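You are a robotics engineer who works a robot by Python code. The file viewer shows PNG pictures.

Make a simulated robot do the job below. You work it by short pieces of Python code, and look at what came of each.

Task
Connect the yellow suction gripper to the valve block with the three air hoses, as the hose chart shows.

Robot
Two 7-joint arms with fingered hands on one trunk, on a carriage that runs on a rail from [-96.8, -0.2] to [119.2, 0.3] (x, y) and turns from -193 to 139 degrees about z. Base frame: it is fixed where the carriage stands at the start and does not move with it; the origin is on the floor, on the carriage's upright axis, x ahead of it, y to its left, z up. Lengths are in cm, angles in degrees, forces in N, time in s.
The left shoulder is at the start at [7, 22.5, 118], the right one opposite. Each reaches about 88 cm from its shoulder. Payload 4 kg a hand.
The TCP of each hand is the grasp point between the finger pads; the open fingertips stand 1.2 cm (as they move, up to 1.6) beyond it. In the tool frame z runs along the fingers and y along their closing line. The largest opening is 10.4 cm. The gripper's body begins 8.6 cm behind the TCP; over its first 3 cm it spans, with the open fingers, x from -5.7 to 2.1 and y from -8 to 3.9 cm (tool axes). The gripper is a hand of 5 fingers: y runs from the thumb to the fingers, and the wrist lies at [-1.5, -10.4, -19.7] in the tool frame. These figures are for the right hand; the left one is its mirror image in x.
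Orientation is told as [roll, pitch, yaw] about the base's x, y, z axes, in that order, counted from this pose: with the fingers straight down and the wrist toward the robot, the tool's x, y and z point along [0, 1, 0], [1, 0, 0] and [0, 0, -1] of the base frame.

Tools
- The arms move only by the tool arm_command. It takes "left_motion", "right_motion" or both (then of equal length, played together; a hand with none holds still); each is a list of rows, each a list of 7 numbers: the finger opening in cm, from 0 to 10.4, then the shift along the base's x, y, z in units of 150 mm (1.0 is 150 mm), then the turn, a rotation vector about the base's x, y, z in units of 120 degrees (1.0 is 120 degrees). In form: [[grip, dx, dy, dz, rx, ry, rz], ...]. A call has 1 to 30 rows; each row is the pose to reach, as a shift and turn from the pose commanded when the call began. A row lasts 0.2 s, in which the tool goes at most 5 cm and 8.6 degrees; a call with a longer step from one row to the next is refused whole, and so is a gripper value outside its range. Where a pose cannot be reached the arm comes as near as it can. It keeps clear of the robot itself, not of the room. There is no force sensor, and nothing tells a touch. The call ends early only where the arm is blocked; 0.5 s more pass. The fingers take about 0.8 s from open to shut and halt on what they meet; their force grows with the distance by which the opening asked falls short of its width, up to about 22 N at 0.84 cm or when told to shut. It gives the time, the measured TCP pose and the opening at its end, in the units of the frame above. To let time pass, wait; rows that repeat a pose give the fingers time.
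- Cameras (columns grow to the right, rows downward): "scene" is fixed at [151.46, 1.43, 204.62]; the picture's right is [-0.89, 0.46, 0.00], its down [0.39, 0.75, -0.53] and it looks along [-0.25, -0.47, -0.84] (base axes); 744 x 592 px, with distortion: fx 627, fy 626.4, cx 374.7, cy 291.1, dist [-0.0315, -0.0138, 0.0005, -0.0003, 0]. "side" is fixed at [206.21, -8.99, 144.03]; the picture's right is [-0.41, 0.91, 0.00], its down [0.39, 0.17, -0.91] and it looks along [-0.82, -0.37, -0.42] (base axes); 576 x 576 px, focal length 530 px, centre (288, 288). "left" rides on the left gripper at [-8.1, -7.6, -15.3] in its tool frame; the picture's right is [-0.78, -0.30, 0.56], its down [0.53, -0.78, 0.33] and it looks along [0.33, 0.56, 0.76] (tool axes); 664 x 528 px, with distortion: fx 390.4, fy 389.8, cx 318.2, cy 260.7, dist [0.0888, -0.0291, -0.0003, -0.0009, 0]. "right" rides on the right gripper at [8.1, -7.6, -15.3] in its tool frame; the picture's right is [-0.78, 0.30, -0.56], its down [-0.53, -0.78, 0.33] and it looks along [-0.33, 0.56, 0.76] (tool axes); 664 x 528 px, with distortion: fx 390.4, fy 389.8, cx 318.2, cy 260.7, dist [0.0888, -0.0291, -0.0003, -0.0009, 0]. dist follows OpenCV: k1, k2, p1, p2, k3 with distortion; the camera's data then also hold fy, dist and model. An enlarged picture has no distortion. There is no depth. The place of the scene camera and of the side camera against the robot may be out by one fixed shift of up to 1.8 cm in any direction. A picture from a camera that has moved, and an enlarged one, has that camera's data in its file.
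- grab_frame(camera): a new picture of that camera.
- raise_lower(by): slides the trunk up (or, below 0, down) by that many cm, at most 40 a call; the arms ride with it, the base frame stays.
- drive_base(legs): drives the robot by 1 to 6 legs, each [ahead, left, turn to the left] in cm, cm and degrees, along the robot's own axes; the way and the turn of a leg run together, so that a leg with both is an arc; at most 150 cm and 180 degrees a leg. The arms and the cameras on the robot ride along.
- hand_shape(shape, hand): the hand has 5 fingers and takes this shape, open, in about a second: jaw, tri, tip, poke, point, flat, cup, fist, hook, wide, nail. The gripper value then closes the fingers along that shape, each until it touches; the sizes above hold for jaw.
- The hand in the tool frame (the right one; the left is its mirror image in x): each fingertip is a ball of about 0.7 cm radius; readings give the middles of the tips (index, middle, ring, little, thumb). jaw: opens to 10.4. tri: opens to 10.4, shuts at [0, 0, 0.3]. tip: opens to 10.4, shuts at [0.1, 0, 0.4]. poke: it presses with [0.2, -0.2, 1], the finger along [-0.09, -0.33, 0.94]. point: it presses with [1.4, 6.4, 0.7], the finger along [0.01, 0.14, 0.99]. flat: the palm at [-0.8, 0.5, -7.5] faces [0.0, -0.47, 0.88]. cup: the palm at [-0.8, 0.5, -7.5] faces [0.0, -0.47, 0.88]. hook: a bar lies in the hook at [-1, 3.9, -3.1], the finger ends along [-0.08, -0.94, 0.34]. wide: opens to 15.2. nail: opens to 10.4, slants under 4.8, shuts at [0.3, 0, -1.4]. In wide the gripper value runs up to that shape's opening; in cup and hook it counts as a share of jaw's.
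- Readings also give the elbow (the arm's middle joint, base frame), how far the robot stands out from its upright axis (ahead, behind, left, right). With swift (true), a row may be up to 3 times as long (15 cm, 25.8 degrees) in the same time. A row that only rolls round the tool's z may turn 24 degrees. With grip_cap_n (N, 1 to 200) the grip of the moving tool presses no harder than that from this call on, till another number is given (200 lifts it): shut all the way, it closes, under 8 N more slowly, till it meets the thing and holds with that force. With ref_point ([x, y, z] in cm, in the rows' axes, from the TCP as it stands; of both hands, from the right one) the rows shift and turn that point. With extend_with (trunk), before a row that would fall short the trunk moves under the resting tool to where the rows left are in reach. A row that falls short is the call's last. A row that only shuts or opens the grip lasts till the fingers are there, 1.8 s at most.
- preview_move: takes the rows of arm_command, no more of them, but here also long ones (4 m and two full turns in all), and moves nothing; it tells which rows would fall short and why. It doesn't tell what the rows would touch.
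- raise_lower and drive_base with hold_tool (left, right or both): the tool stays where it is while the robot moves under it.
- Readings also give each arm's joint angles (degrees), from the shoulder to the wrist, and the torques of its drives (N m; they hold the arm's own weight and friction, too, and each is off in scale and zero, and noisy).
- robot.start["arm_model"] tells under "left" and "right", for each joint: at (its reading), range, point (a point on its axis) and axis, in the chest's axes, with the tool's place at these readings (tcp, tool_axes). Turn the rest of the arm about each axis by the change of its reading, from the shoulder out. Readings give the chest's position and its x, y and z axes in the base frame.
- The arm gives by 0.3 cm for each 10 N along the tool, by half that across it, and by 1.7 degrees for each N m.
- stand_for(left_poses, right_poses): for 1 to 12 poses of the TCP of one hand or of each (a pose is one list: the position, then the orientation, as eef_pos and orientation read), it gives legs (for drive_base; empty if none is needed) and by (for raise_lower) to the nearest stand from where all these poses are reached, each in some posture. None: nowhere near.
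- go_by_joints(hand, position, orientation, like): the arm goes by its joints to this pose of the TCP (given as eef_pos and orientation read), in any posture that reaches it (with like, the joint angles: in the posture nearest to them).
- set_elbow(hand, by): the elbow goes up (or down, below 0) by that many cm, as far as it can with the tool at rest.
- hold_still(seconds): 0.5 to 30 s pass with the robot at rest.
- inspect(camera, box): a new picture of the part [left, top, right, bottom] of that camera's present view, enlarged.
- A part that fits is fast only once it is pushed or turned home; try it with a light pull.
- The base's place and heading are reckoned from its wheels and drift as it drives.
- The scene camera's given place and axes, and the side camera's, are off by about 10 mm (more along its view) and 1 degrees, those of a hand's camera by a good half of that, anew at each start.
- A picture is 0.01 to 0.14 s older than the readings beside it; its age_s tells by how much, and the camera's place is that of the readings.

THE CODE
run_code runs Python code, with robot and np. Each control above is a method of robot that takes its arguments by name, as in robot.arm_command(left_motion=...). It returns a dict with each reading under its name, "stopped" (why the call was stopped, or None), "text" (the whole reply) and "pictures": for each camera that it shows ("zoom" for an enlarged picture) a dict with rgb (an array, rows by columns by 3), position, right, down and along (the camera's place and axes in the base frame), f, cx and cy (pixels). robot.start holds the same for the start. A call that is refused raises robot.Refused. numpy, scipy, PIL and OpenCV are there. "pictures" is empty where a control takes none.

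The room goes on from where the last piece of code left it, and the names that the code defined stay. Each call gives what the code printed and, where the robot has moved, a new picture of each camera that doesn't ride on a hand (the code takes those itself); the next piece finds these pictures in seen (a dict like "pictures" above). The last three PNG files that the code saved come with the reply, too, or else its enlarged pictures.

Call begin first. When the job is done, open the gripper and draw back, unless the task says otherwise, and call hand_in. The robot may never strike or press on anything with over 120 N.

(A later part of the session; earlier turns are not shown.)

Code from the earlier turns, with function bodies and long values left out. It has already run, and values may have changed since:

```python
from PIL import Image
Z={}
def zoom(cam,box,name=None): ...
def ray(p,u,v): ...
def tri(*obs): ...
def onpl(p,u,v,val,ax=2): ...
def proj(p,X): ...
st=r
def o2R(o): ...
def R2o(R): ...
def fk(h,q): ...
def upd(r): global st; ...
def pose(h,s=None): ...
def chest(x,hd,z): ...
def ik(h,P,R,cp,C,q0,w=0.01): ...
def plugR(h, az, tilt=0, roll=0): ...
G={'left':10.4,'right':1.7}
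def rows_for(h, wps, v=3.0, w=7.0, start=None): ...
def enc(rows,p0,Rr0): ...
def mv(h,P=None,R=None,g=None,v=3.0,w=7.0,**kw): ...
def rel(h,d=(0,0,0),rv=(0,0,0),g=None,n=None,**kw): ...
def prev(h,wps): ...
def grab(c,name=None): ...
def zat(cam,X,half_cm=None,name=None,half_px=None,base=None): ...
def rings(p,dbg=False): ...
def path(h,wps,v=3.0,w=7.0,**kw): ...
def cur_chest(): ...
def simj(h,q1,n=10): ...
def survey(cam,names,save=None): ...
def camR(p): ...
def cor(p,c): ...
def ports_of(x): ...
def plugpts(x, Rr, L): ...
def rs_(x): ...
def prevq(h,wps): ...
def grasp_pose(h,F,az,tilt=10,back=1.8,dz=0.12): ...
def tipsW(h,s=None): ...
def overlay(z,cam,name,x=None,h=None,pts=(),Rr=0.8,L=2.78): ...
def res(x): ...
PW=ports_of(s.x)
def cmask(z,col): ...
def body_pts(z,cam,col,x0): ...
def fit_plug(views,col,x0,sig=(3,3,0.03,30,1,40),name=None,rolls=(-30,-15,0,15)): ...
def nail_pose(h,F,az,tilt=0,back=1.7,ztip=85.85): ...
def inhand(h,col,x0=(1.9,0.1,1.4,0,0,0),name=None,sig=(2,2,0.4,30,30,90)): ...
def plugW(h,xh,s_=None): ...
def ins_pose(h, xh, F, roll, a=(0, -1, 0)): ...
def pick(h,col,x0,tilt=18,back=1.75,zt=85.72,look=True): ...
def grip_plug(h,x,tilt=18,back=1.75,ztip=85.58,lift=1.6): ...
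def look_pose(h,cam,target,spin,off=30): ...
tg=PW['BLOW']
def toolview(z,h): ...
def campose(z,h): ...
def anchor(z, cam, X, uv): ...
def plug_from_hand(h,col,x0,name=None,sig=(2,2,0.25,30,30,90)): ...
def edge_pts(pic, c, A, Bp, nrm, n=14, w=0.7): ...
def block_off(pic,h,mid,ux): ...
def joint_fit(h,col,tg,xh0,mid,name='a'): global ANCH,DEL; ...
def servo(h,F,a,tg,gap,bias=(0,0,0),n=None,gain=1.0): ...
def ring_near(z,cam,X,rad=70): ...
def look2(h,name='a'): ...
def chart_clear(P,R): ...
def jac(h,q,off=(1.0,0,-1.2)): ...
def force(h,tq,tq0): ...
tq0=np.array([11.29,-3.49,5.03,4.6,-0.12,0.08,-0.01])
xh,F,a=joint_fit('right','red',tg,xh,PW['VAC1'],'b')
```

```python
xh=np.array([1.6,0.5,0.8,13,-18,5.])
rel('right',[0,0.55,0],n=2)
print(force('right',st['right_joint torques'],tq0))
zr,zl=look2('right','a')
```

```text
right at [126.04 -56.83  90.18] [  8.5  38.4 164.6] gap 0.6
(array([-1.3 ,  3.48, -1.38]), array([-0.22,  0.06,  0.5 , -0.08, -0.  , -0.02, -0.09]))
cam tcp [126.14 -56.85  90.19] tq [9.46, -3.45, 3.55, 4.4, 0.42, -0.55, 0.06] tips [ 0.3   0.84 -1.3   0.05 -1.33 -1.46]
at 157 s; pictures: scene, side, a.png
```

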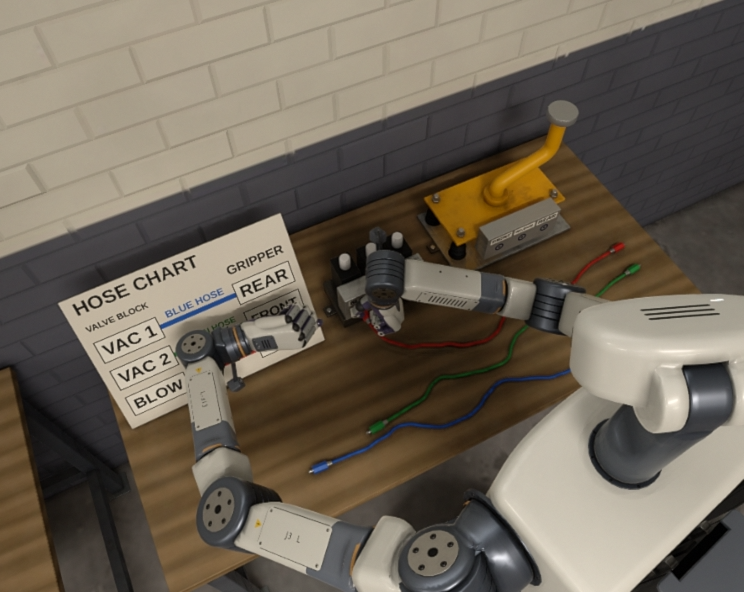

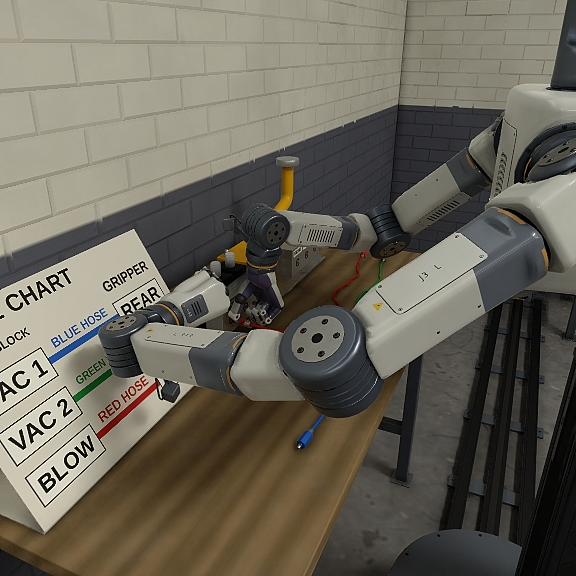

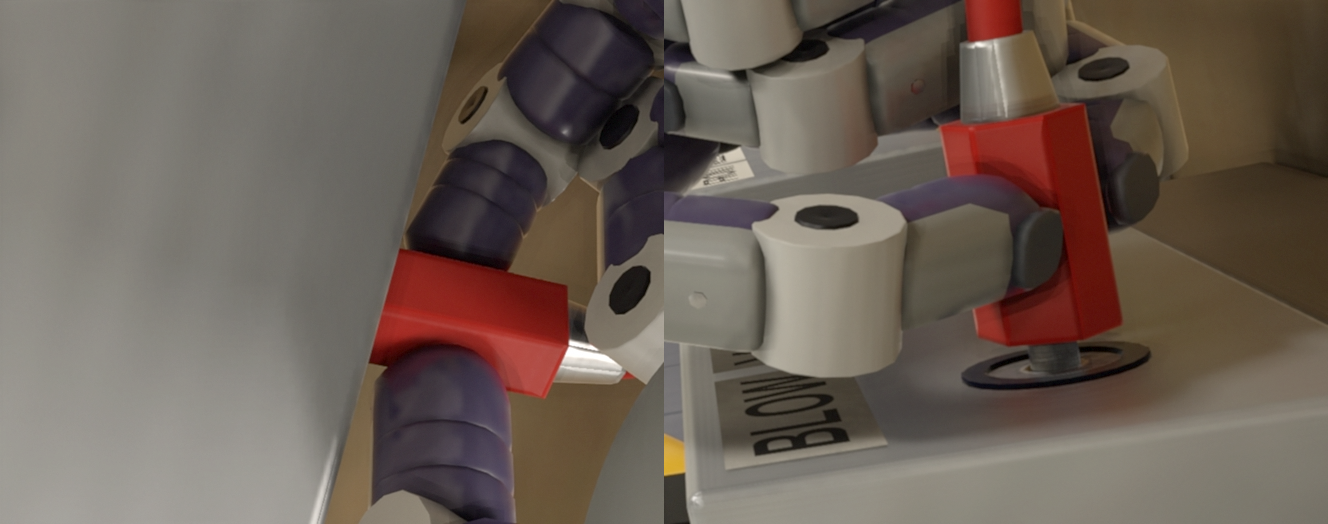

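```python
ims=[]
def gapview(o,tg):
    z=zat(o,tg+[0,1.2,0],2.6);return z['rgb'][40:490,100:560]
for d,cap in [(0.9,16),(0.5,20),(0.45,20)]:
    rel('right',[0,-d,0],n=1,grip_cap_n=cap)
    print(force('right',st['right_joint torques'],tq0)[0],np.array(st['right_fingertips'])[[0,4]].ravel())
    ims.append(gapview('left',tg))
Image.fromarray(np.hstack(ims)).point(lambda v:255*(v/255)**0.75).save('b.png')
zr,zl=look2('right','a')
```

```text
right at [126.05 -56.94  89.99] [  8.1  38.2 164.6] gap 0.6
[-0.71 -8.57  0.27] [ 0.29  0.96 -1.3  -0.06 -1.34 -1.53]
right at [126.2  -57.11  90.12] [  8.1  38.2 164.5] gap 0.6
[ -1.73 -15.61   0.41] [ 0.29  0.96 -1.3  -0.1  -1.19 -1.64]
right at [126.28 -57.58  90.19] [  8.2  38.3 164.4] gap 0.61
[ -1.51 -16.72   0.05] [ 0.29  0.96 -1.3  -0.13 -1.22 -1.73]
cam tcp [126.2  -57.52  90.1 ] tq [15.82, 3.0, 8.28, 3.37, -3.32, 1.66, 0.41] tips [ 0.29  0.96 -1.3  -0.13 -1.22 -1.73]
at 159 s; pictures: scene, side, b.png, a.png
```

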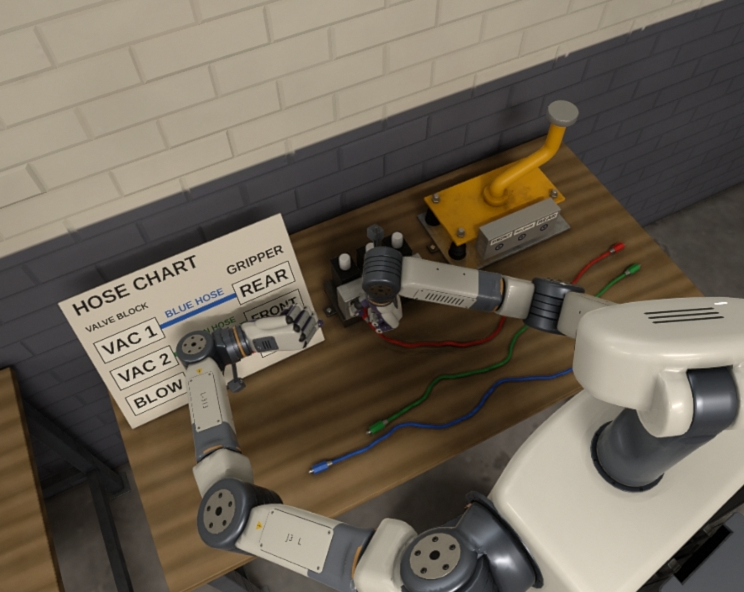

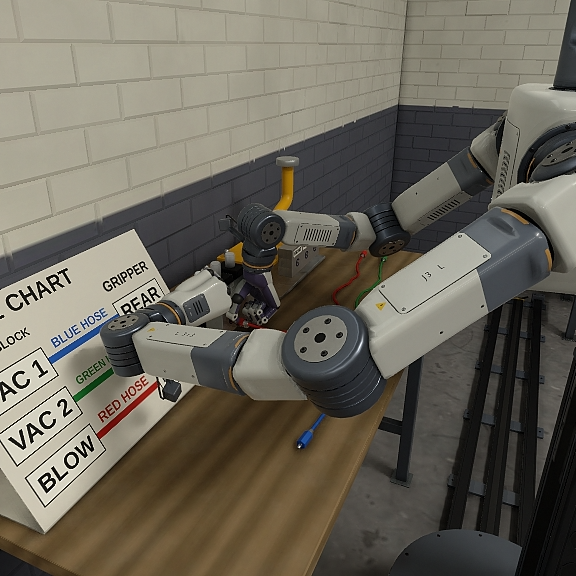

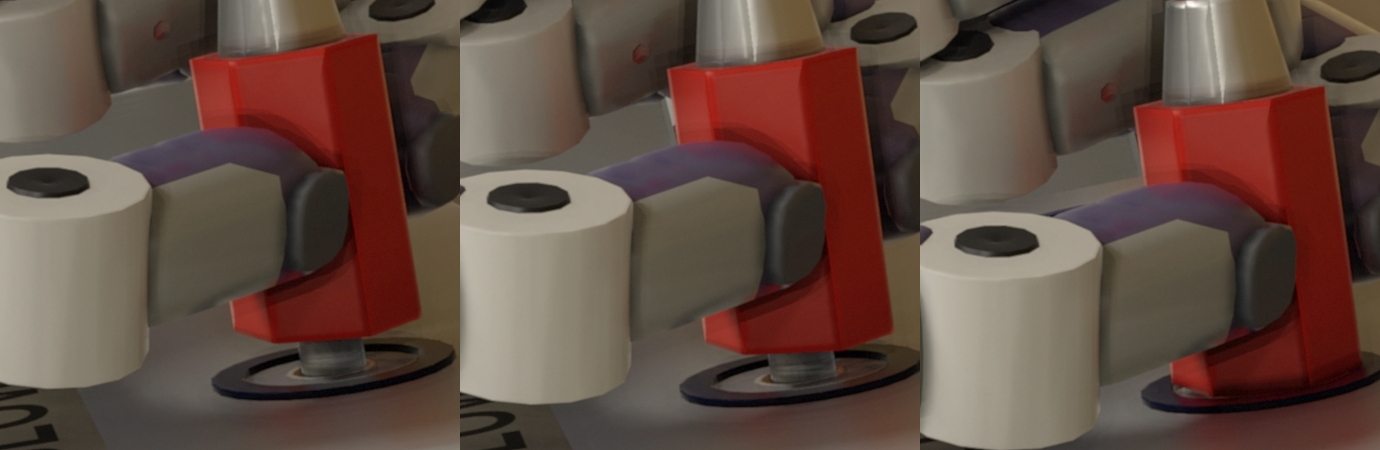

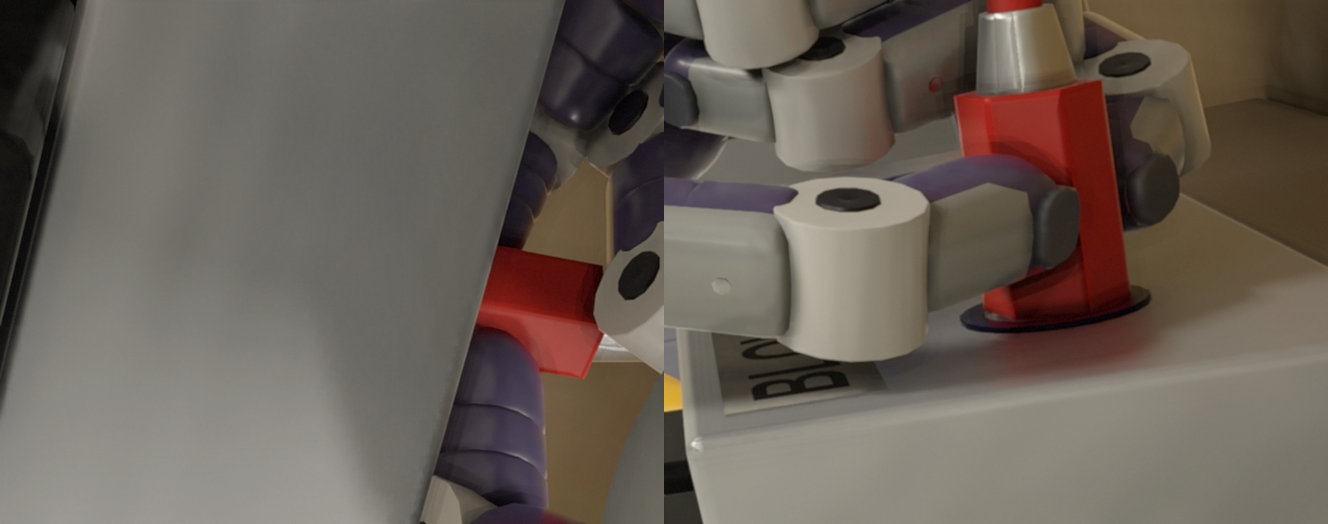

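```python
ims=[]
for d in [0.35,-1.4,-0.55]:
    rel('right',[0,-d,0],n=1 if d>0 else 2)
    print(force('right',st['right_joint torques'],tq0)[0],np.array(st['right_fingertips'])[[0,4]].ravel())
    ims.append(gapview('left',tg+[0,-0.4,-0.3]))
Image.fromarray(np.hstack(ims)).point(lambda v:255*(v/255)**0.75).save('b.png')
```

```text
right at [126.07 -57.73  90.12] [  8.1  38.3 164.5] gap 0.61
[ -1.64 -20.5   -1.26] [ 0.29  0.96 -1.3  -0.24 -1.16 -1.84]
right at [126.07 -57.46  90.25] [  8.5  38.4 164.4] gap 0.56
[-2.07  0.57 -0.61] [ 0.3   0.93 -1.3  -0.08 -1.19 -1.56]
right at [126.12 -57.4   90.16] [  8.3  38.4 164.6] gap 0.49
[-0.25  9.6   0.3 ] [ 0.4   0.92 -1.17  0.05 -1.32 -1.56]
at 161 s; pictures: scene, side, b.png
```

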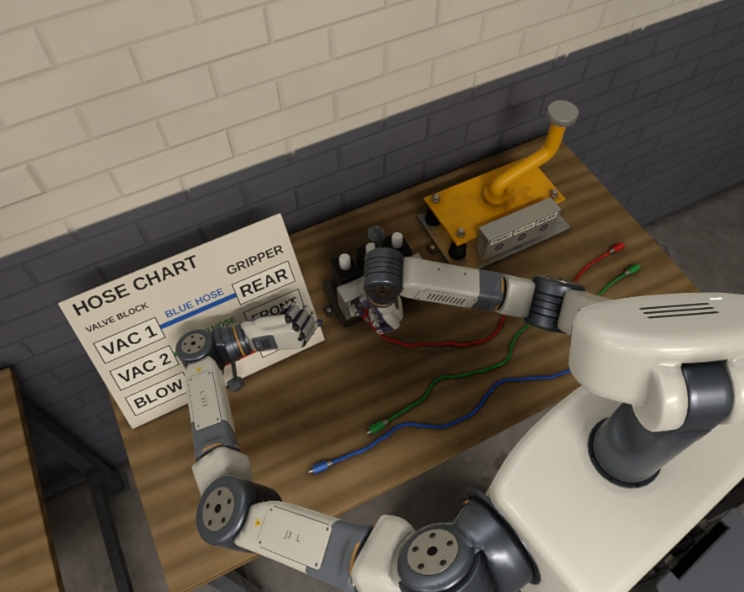

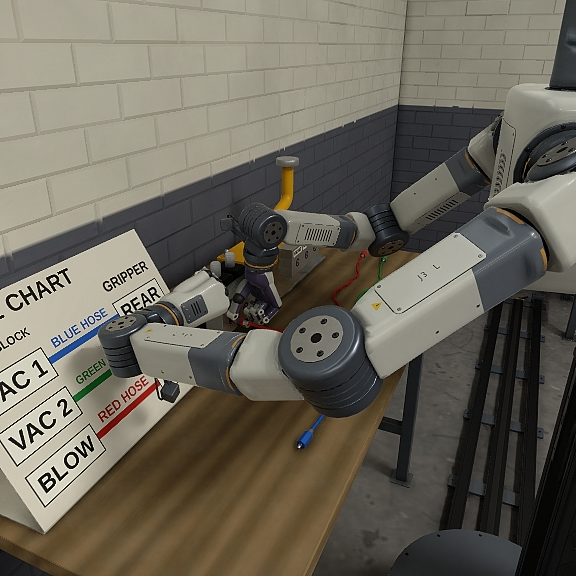

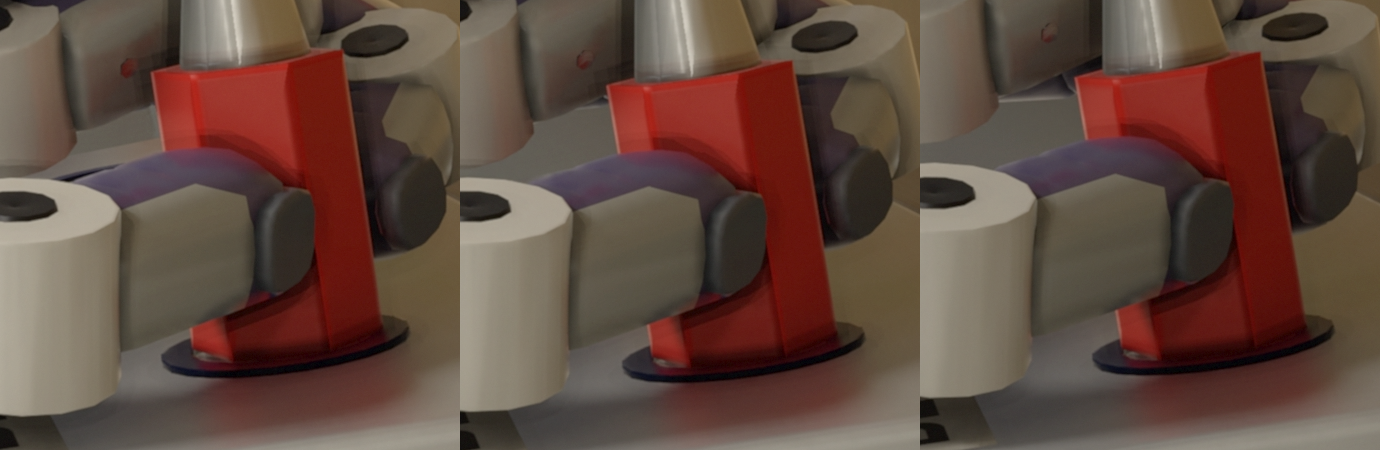

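```python
def release(h,back=-0.5,g=3.0):
    rel(h,[0,back,0],n=1)
    rel(h,g=g,n=3,grip_cap_n=10)
    p,R=pose(h);rel(h,-R[:,2]*3+[0,0.5,0],n=4);rel(h,[0,3,4],n=3)
release('right')
z=zat('left',tg+[0,1.5,0],4,'a')
grab('right','b');
```

```text
right at [126.08 -57.39  90.16] [  8.2  38.4 164.5] gap 0.47
right at [126.1  -57.33  90.29] [  8.2  38.4 164.5] gap 3.08
right at [124.4  -55.88  92.56] [  8.2  38.4 164.4] gap 3.08
right at [124.45 -53.57  95.97] [  8.2  38.4 164.4] gap 3.08
at 166 s; pictures: scene, side, a.png, b.png
```

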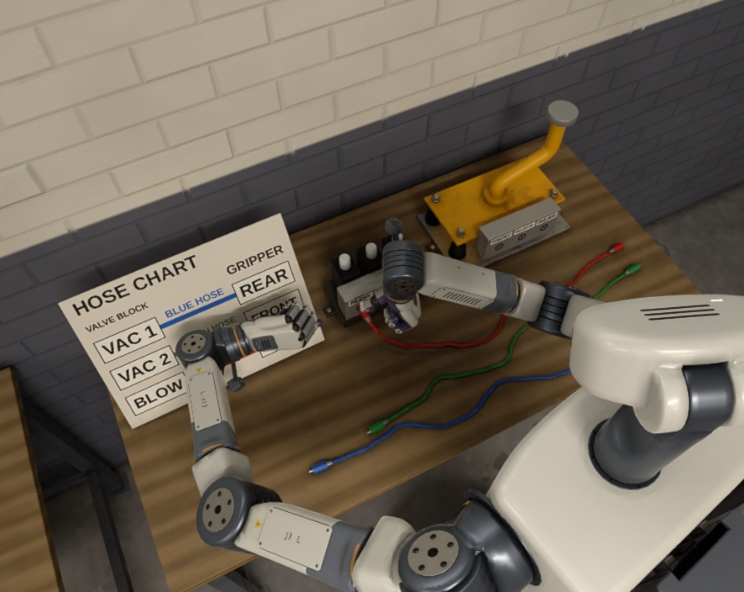

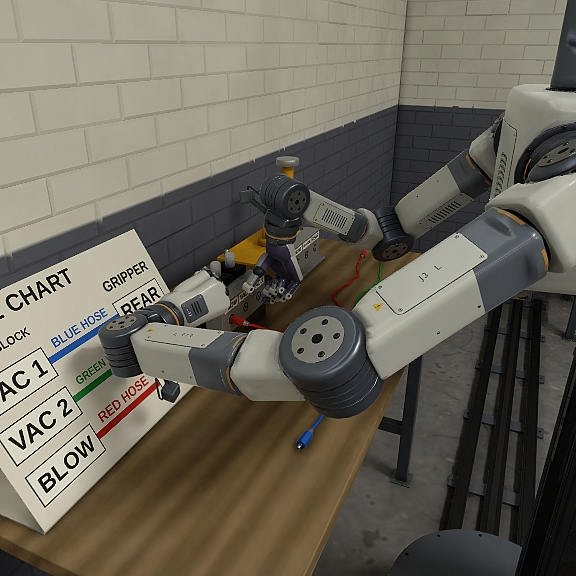

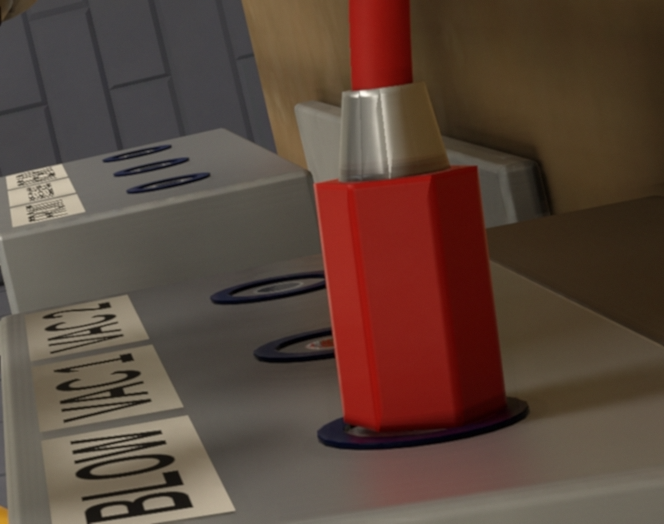

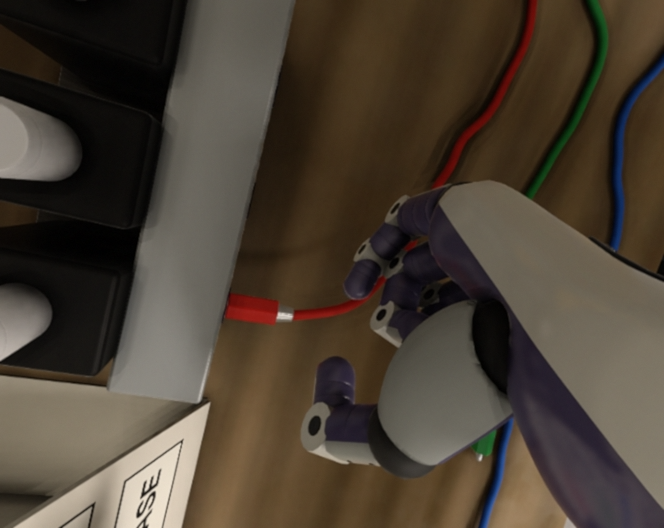

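```python
mv('left',pose('left')[0]+[14,8,18],None,v=3)
path('right',[([124,-47,98],plugR('right',-50,15,15),None),([131,-36,92],plugR('right',5,15,0),None)],v=3,w=7)
p=grab('right','b')
print(onpl(cor(p,'right'),0,0,85.7))
xg=pick('right','green',[134.3,-35.3,85.72,5,0,-30])
```

```text
left at [149.65 -48.61 120.77] [ 81.5 -17.2 122.4] err 0.24 0.2 gap 9.59 q [ 59.  56. -51.  74. -16.  93.  26.] elb [171. -16. 119.]
right at [131.24 -36.09  91.91] [ 14.8   0.  -85. ] err 0.27 0.2 gap 3.08 q [  64.   14. -103.  122.   20.  -93.  121.] elb [ 96. -41. 113.]
[160.79 -49.34  85.7 ]
plug [134.51 -35.59  85.72   5.65   0.03 -28.84] cost 2.8
at 173 s; pictures: scene, side, b.png, a0.png
```

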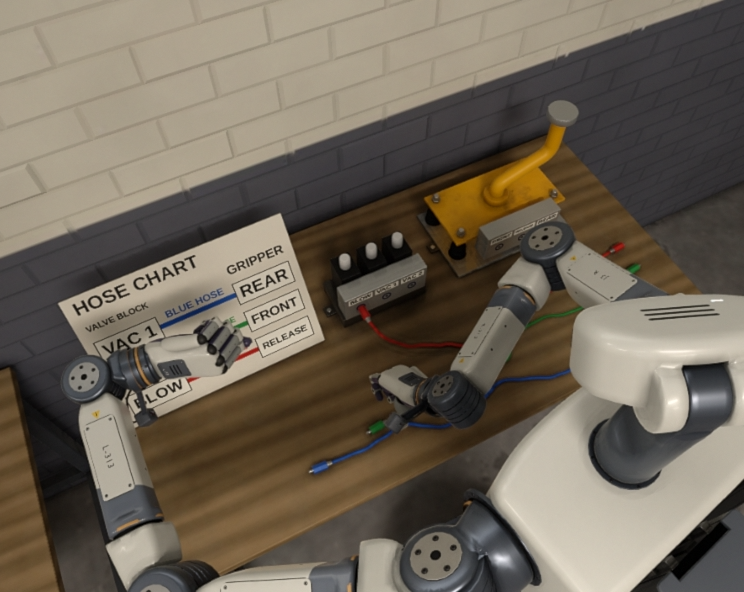

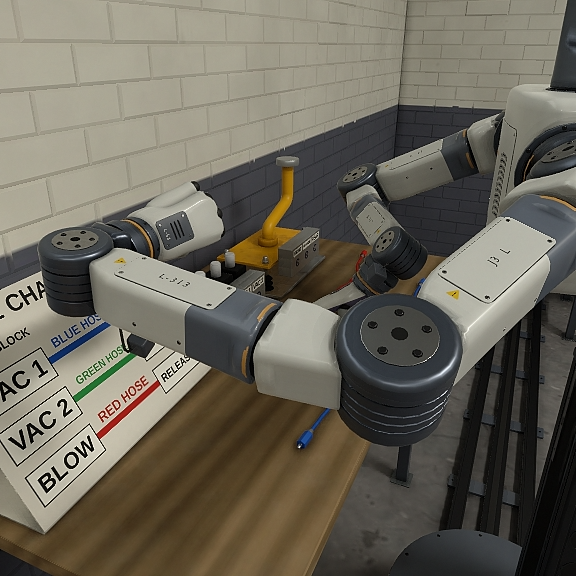

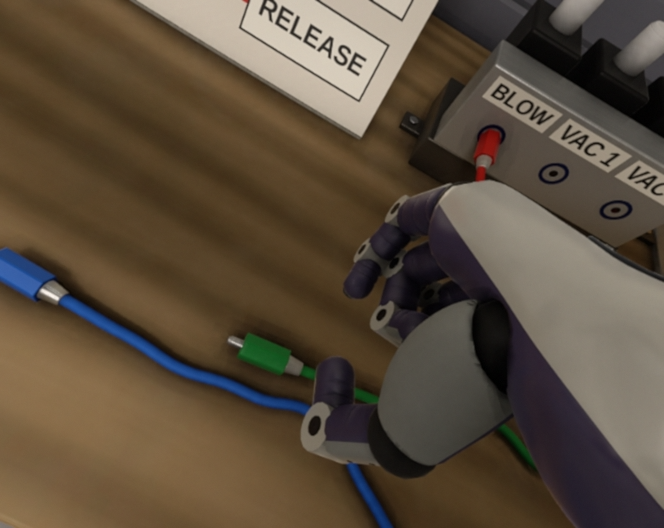

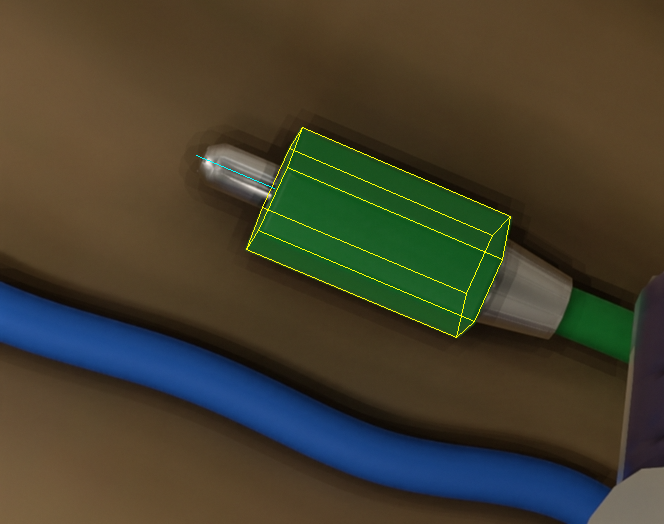

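```python
c=cor(p,'right')
for uv in [(66,300),(120,333),(180,368),(230,386),(270,402),(303,408),(355,470),(385,525)]: print(onpl(c,*uv,85.3))
print('edge',onpl(c,0,519,85),onpl(c,60,527,85))
mv('right',[138,-37,94],plugR('right',0,0,0))
upd(robot.hand_shape(shape='tip',hand='right'));G['right']=10.4
rel('right',g=0.3,n=4)
if mv('right',[138,-36.6,88],None,v=2):
    mv('right',[138,-36.6,86.4],None,v=0.6)
    rel('right',[-0.5,6.7,0],n=8)
    rel('right',[0,-1,5],n=4)
grab('right','b');
```

```text
[143.86 -33.46  85.3 ]
[140.58 -33.19  85.3 ]
[136.87 -32.99  85.3 ]
[133.99 -33.36  85.3 ]
[131.55 -33.61  85.3 ]
[129.63 -34.18  85.3 ]
[125.53 -32.59  85.3 ]
[123.06 -30.93  85.3 ]
edge [139.69 -24.74  85.  ] [137.47 -25.27  85.  ]
right at [137.84 -36.81  94.03] [  0.1   0.  -89.8] err 0.25 0.2 gap 3.08 q [  66.   -6.  -96.  101.   32. -107.  112.] elb [108. -40. 114.]
right at [137.87 -36.8   94.02] [  0.1   0.  -89.8] gap 2.34
right at [138.06 -36.64  88.13] [  0.1   0.  -89.8] err 0.15 0.0 gap 0.68 q [  54.   -5.  -95.   96.   19. -104.  106.] elb [106. -36. 108.]
right at [137.97 -36.59  86.26] [  0.1   0.  -89.8] err 0.14 0.0 gap 0.24 q [  50.   -4.  -94.   94.   14. -103.  104.] elb [105. -35. 106.]
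right at [137.42 -29.98  86.3 ] [  0.1   0.  -89.8] gap 0.24
right at [137.5  -31.22  91.26] [  0.1   0.  -89.8] gap 0.24
at 187 s; pictures: scene, side, b.png
```

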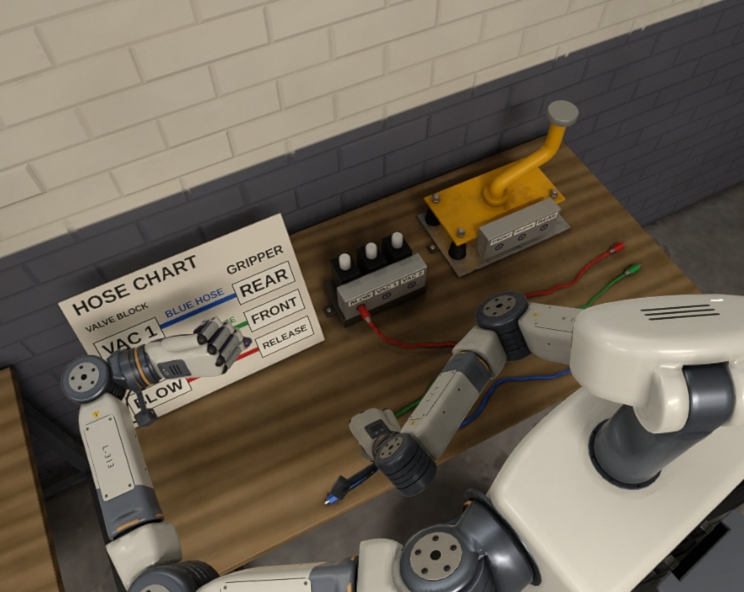

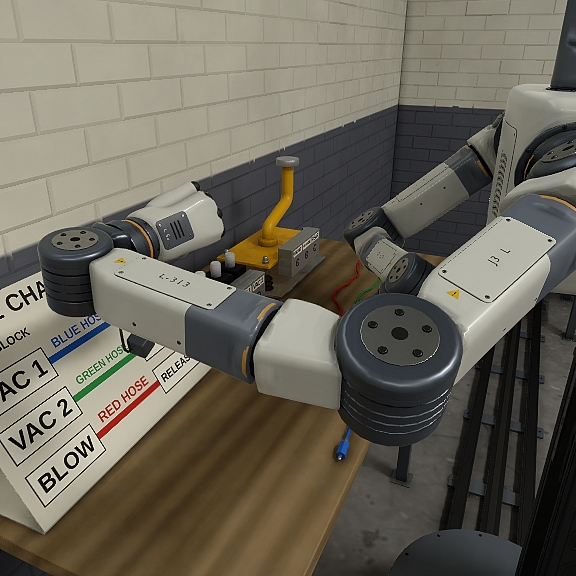

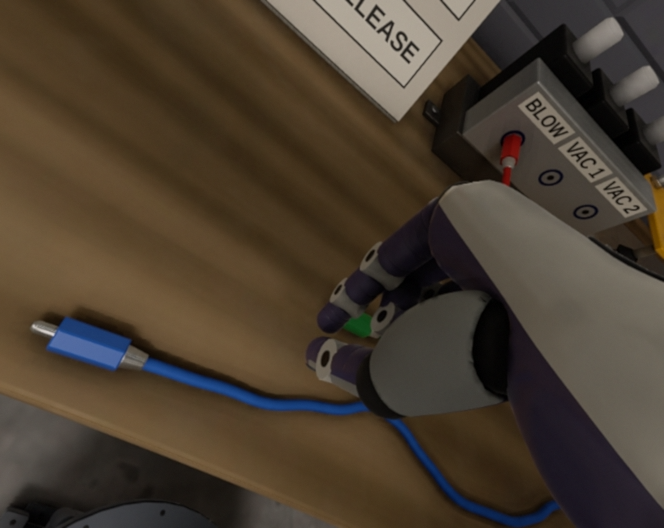

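```python
c=cor(Z['b'],'right')
for uv in [(55,336),(150,366),(240,396),(300,405),(360,408),(400,425),(440,480),(510,518)]: print(onpl(c,*uv,85.3))
mv('right',[131.5,-37,94],plugR('right',5,10,0))
upd(robot.hand_shape(shape='nail',hand='right'));G['right']=10.4
rel('right',g=2.7,n=4)
xg=pick('right','green',[134.5,-35.6,85.72,5,0,-30])
grab('right','b');
```

```text
[147.26 -27.12  85.3 ]
[143.17 -27.62  85.3 ]
[138.34 -28.19  85.3 ]
[134.73 -29.22  85.3 ]
[130.56 -30.79  85.3 ]
[127.1  -31.14  85.3 ]
[122.96 -29.27  85.3 ]
[115.73 -29.31  85.3 ]
right at [131.47 -36.88  94.03] [  9.7  -0.1 -85.1] err 0.13 0.3 gap 0.24 q [  56.   12.  -91.  120.   18. -102.  106.] elb [ 96. -39. 109.]
right at [131.47 -36.88  94.03] [  9.7  -0.1 -85.1] gap 2.72
plug [134.47 -35.46  85.72   5.57   0.04 -29.86] cost 2.2
at 192 s; pictures: scene, side, a0.png, b.png
```

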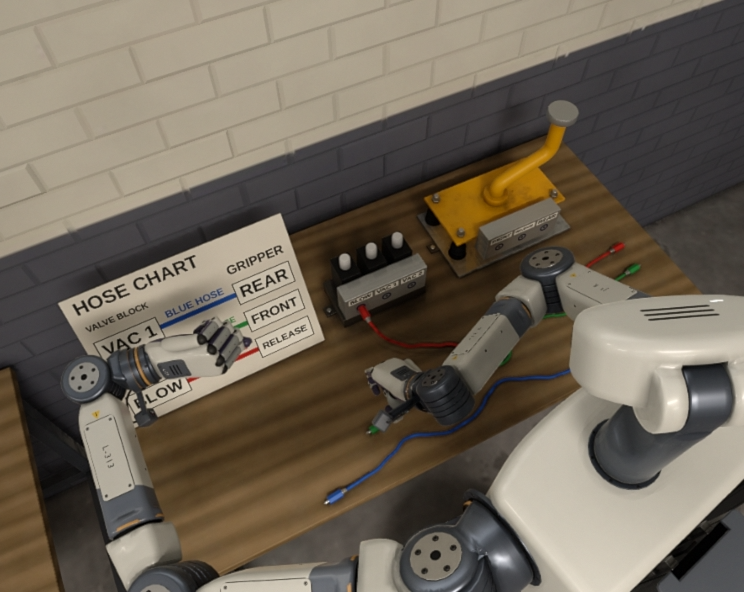

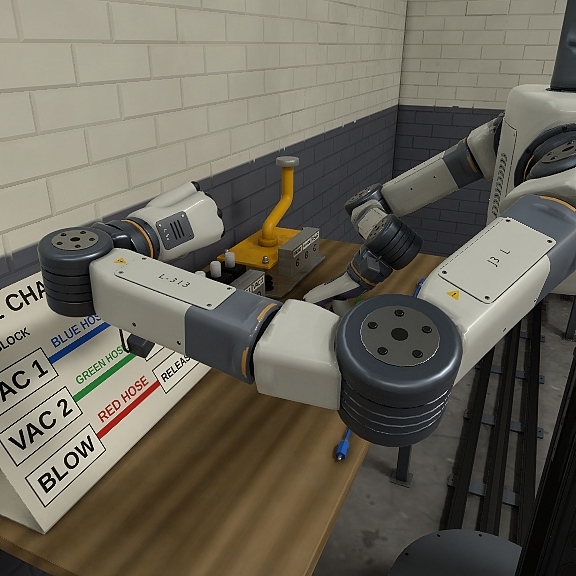

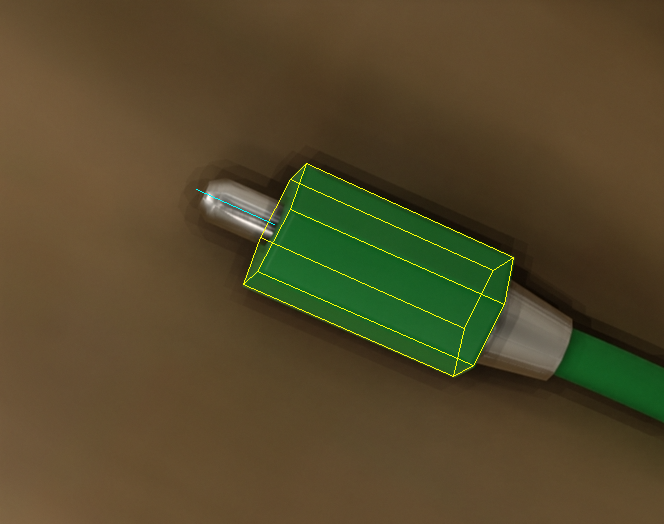

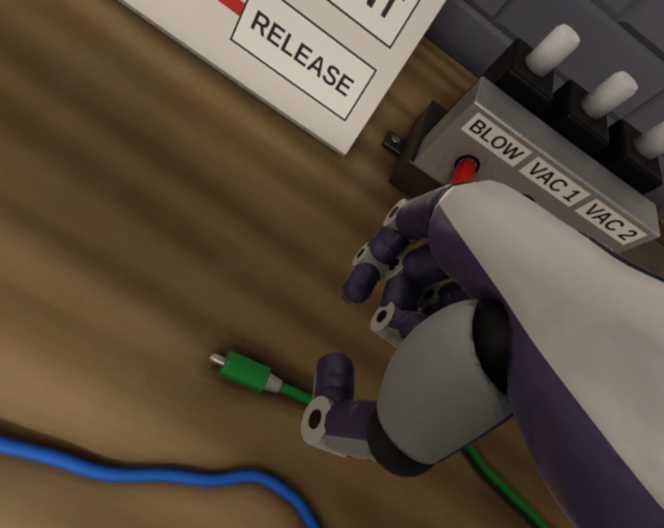

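```python
cp,C=cur_chest();print(cp)
def flip(q): q=np.array(q,float);q[4]-=180*np.sign(q[4]);q[5]*=-1;q[6]-=180*np.sign(q[6]);return q
for dz in [0,-8]:
  for P,az,tilt,ro in [([146,-27.3,84.3],7,18,0),([133,-35.6,84.3],6,18,0),([119.3,-56.5,90.1],-90,15,5),([119.3,-56.5,90.1],-103,15,5),([113.3,-56.5,90.1],-103,15,35)]:
    for q0_ in [np.array([80,10,-105,90,50,-100,150.]),flip([80,10,-105,90,50,-100,150.])]:
        q,e,m,el=ik('right',P,plugR('right',az,tilt,ro),cp+[0,0,dz],C,q0_);print(dz,P[0],az,ro,q.round(),round(e,1),round(m),el.round())
```

```text
[117.7   0.3 127.7]
0 146 7 0 [ 15. -10. -78.  93. -22. -85.  87.] 0.0 13 [106. -18.  96.]
0 146 7 0 [  62.  -16. -117.   93. -159.   85.  -44.] 0.0 5 [113. -36. 112.]
0 133 6 0 [ 32.  16. -83. 112.  -4. -83.  97.] 0.0 32 [ 93. -29. 100.]
0 133 6 0 [  72.    6. -123.  112. -163.   78.  -40.] 0.0 1 [100. -42. 116.]
0 119.3 -90 5 [  67.   11.  -89.   79.   49. -111.  172.] 0.0 0 [ 97. -42. 115.]
0 119.3 -90 5 [  87.    7. -118.   79. -104.   93.    2.] 0.0 22 [100. -44. 125.]
0 119.3 -103 5 [  63.    7.  -79.   67.   45. -115.  172.] 2.2 0 [100. -41. 112.]
0 119.3 -103 5 [  86.    4. -118.   72.  -97.   95.    8.] 0.0 20 [102. -44. 124.]
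0 113.3 -103 35 [  27.   15.  -30.  101.   16. -112.  153.] 0.0 3 [ 92. -28.  99.]
0 113.3 -103 35 [  78.   36. -103.  101. -116.   76.   13.] 0.0 39 [ 83. -41. 121.]
-8 146 7 0 [ 20. -13. -77. 102. -19. -97.  83.] 0.0 10 [108. -20.  89.]
-8 146 7 0 [  75.  -18. -112.  102. -147.   90.  -41.] 0.0 5 [114. -38. 111.]
-8 133 6 0 [ 28.  11. -72. 121.  -3. -96.  85.] 0.0 19 [ 95. -28.  90.]
-8 133 6 0 [  84.    6. -119.  121. -152.   82.  -38.] 0.0 12 [101. -44. 115.]
-8 119.3 -90 5 [  78.   13.  -90.   84.   60. -115.  172.] 0.9 0 [ 97. -44. 112.]
-8 119.3 -90 5 [  99.    7. -120.   85.  -94.   94.    1.] 0.0 21 [100. -44. 124.]
-8 119.3 -103 5 [  78.    8.  -90.   68.   64. -115.  172.] 4.3 0 [100. -44. 113.]
-8 119.3 -103 5 [  98.    5. -120.   78.  -87.   97.    8.] 0.0 18 [101. -44. 123.]
-8 113.3 -103 35 [  46.   28.  -48.  106.   42. -114.  172.] 0.0 0 [ 86. -36.  99.]
-8 113.3 -103 35 [  90.   38. -104.  106. -106.   80.   13.] 0.0 35 [ 83. -41. 119.]
at 192 s; pictures: none, as the robot has not moved
```

```python
mv('right',[120,-44,112],plugR('right',-10,10,0),v=3)
cp,C=cur_chest()
q1,e,m,el=ik('right',[120,-44,112],plugR('right',-10,10,0),cp,C,flip(st['right_joint angles']));print(q1.round(),e,m)
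simj('right',q1)
```

```text
right at [119.88 -43.92 112.04] [ 10.5   0.2 -99.9] err 0.15 0.5 gap 2.73 q [  91.   31.  -84.  133.   58. -104.  119.] elb [ 86. -43. 129.]
[ 117.   28. -109.  132. -112.   84.  -50.] 0.0011133867465205193 11.661238271726262
0.0 tcp [120. -44. 112.] wrist [117. -33. 131.] elb [ 86. -43. 129.]
0.1 tcp [127. -46. 116.] wrist [117. -33. 131.] elb [ 87. -43. 130.]
0.2 tcp [133. -45. 122.] wrist [117. -33. 131.] elb [ 87. -43. 131.]
0.3 tcp [137. -42. 127.] wrist [117. -32. 131.] elb [ 87. -43. 133.]
0.4 tcp [139. -37. 129.] wrist [117. -32. 131.] elb [ 87. -43. 134.]
0.5 tcp [140. -31. 129.] wrist [117. -32. 131.] elb [ 87. -42. 135.]
0.6 tcp [138. -26. 125.] wrist [117. -32. 131.] elb [ 87. -42. 137.]
0.7 tcp [135. -25. 119.] wrist [117. -33. 131.] elb [ 87. -42. 138.]
0.8 tcp [131. -28. 114.] wrist [117. -33. 131.] elb [ 87. -41. 139.]
0.9 tcp [125. -35. 111.] wrist [117. -33. 131.] elb [ 88. -41. 140.]
1.0 tcp [120. -44. 112.] wrist [117. -33. 131.] elb [ 88. -40. 141.]
at 194 s; pictures: scene, side
```

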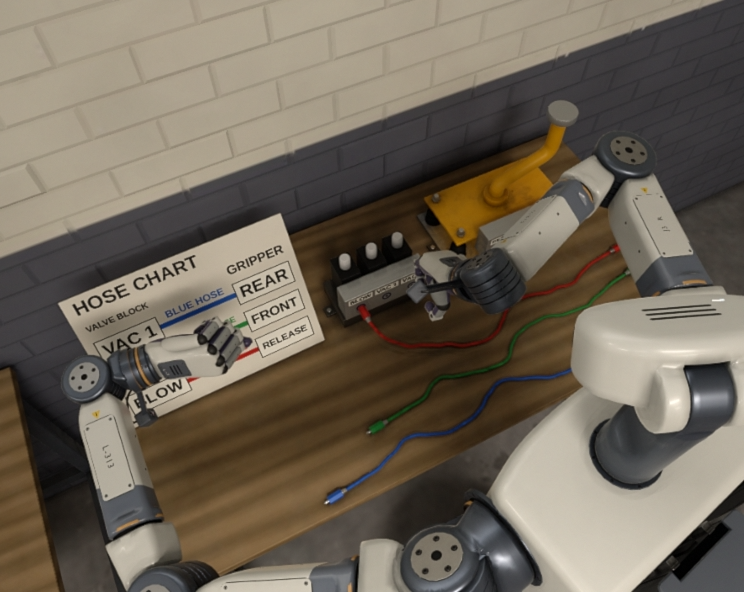

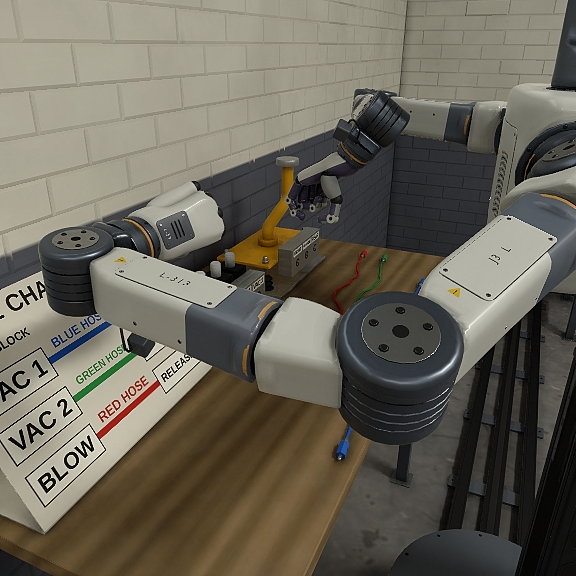

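```python
mv('left',pose('left')[0]+[12,2,3],None,v=3)
def gj(h,q):
    cp,C=cur_chest();p,R,_=fk(h,q)
    upd(robot.go_by_joints(hand=h,position=list(map(float,C@p+cp)),orientation=list(map(float,R2o(C@R))),like=list(map(float,q))))
    print(pose(h)[0],np.round(st[h+'_joint angles']),st[h+'_elbow'])
q0=np.array(st['right_joint angles']);q1=flip(q0)
try:
    gj('right',q1)
except robot.Refused as e:
    print('refused',e)
```

```text
left at [161.6  -46.51 123.77] [ 81.5 -17.2 122.2] err 0.21 0.2 gap 9.59 q [ 66.  57. -49.  53. -15. 114.  29.] elb [171. -16. 121.]
[120.03 -43.94 111.87] [  92.   31.  -85.  133. -122.  104.  -60.] [86.5, -42.85, 128.97]
at 201 s; pictures: scene, side
```

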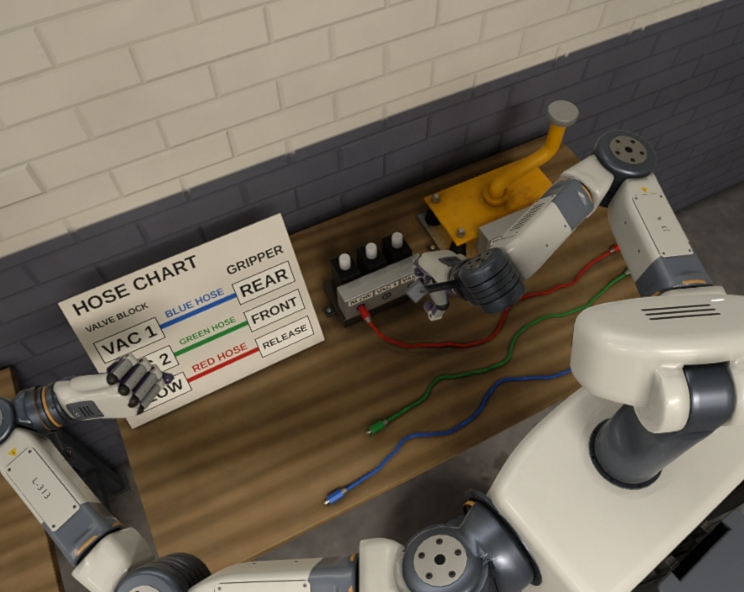

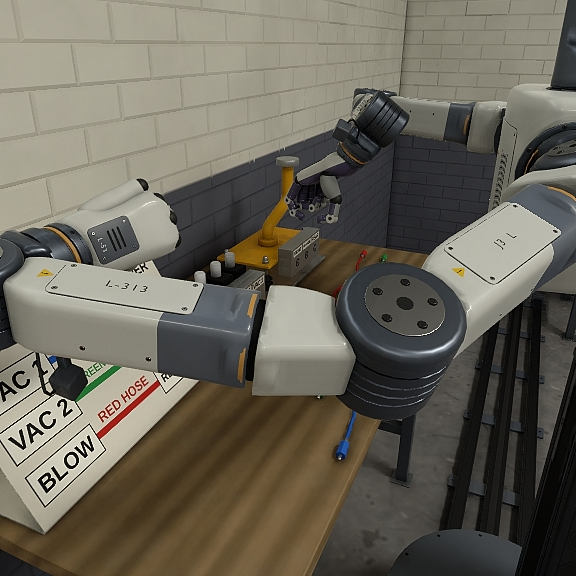

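```python
upd(robot.raise_lower(by=-7))
P,R=nail_pose('right',xg[:3],xg[3],18,1.75,85.6)
print(prevq('right',[(P+[-1,-1,6],R,None),(P,R,None)]))
if mv('right',P+[-1,-1,6],R,v=3):
    xg=pick('right','green',[134.5,-35.5,85.72,5,0,-30])
    grip_plug('right',xg,back=1.85)
    xh=inhand('right','green',x0=(2.0,0.3,0.9,0,-15,0),name='a')
```

```text
every row is in reach
right at [131.77 -36.74  89.92] [ 17.9   0.  -84.7] err 0.31 0.3 gap 2.73 q [  79.   13. -106.  126. -150.   89.  -51.] elb [ 96. -44. 114.]
plug [134.53 -35.62  85.72   5.8   -0.01 -25.28] cost 3.6
right at [132.73 -35.86  86.44] [ 17.9   0.  -84.2] err 0.16 0.1 gap 2.73 q [  74.   11. -109.  122. -155.   88.  -50.] elb [ 98. -43. 111.]
right at [133.02 -35.74  84.91] [ 18.    0.1 -84.1] err 0.18 0.1 gap 2.73 q [  73.   10. -111.  120. -157.   86.  -49.] elb [ 98. -43. 110.]
right at [133.18 -35.6   84.37] [ 18.    0.  -84.2] gap 2.73
[9.15, -1.79, 5.51, 2.3, -0.59, 0.01, -0.03] [133.17 -37.83  85.69 132.7  -33.49  85.85]
right at [133.14 -35.59  84.34] [ 17.9   0.1 -84.2] gap 1.55
right at [133.15 -35.67  85.85] [ 17.9   0.1 -84.2] gap 1.15
right at [133.16 -35.67  85.84] [ 17.9   0.  -84.2] gap 0.99
plug [  1.91   0.28   0.88   2.67 -12.66  21.55] cost 3.5
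   tips [ 0.42  1.04 -1.33  0.27 -1.5  -1.45]
at 209 s; pictures: scene, side, a0.png
```

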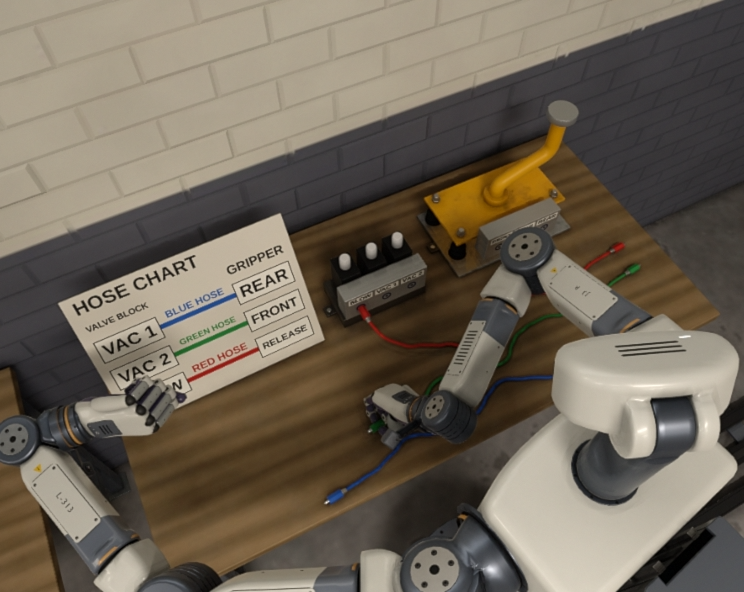

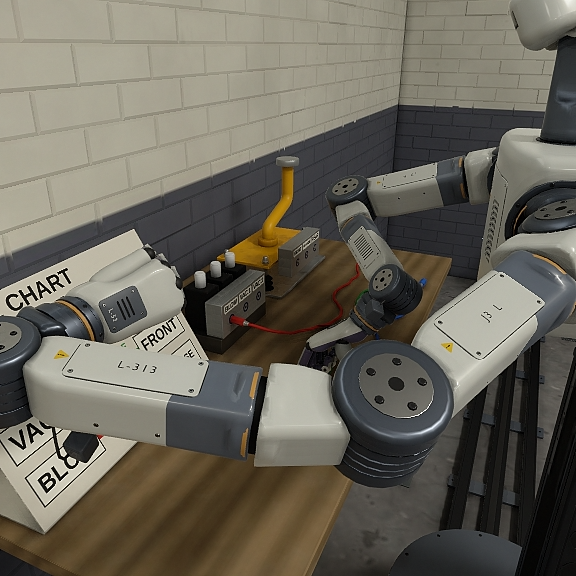

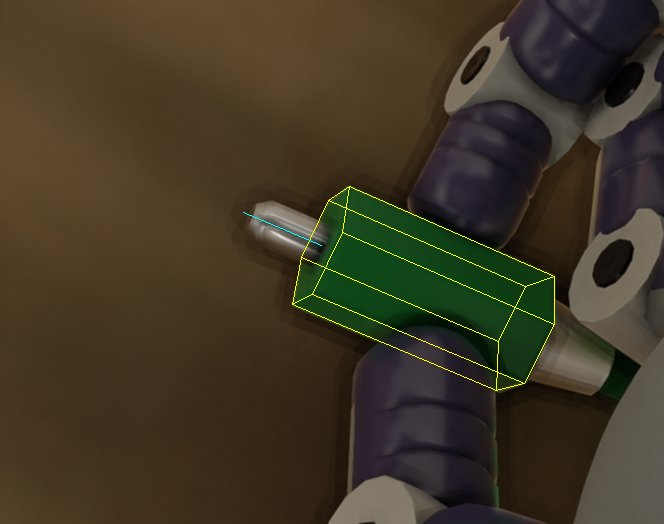

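```python
tg=PW['VAC2']
P,R=ins_pose('right',xh,tg+[0,7,6],15)
path('right',[([131,-37,92],plugR('right',-5,12,0),None),([124,-43,98],plugR('right',-50,13,8),None),(P,R,None)],v=2,w=6)
xh=inhand('right','green',x0=xh,name='a')
```

```text
right at [113.33 -49.9   96.09] [ 12.   15.3 177.4] err 0.11 0.1 gap 0.93 q [  98.   29. -106.  111.  -96.   99.    9.] elb [ 87. -43. 125.]
plug [ 1.91  0.23  1.02  2.32 -4.38 22.04] cost 7.7
   tips [ 0.33  1.07 -1.26  0.28 -1.4  -1.54]
at 214 s; pictures: scene, side, a0.png
```

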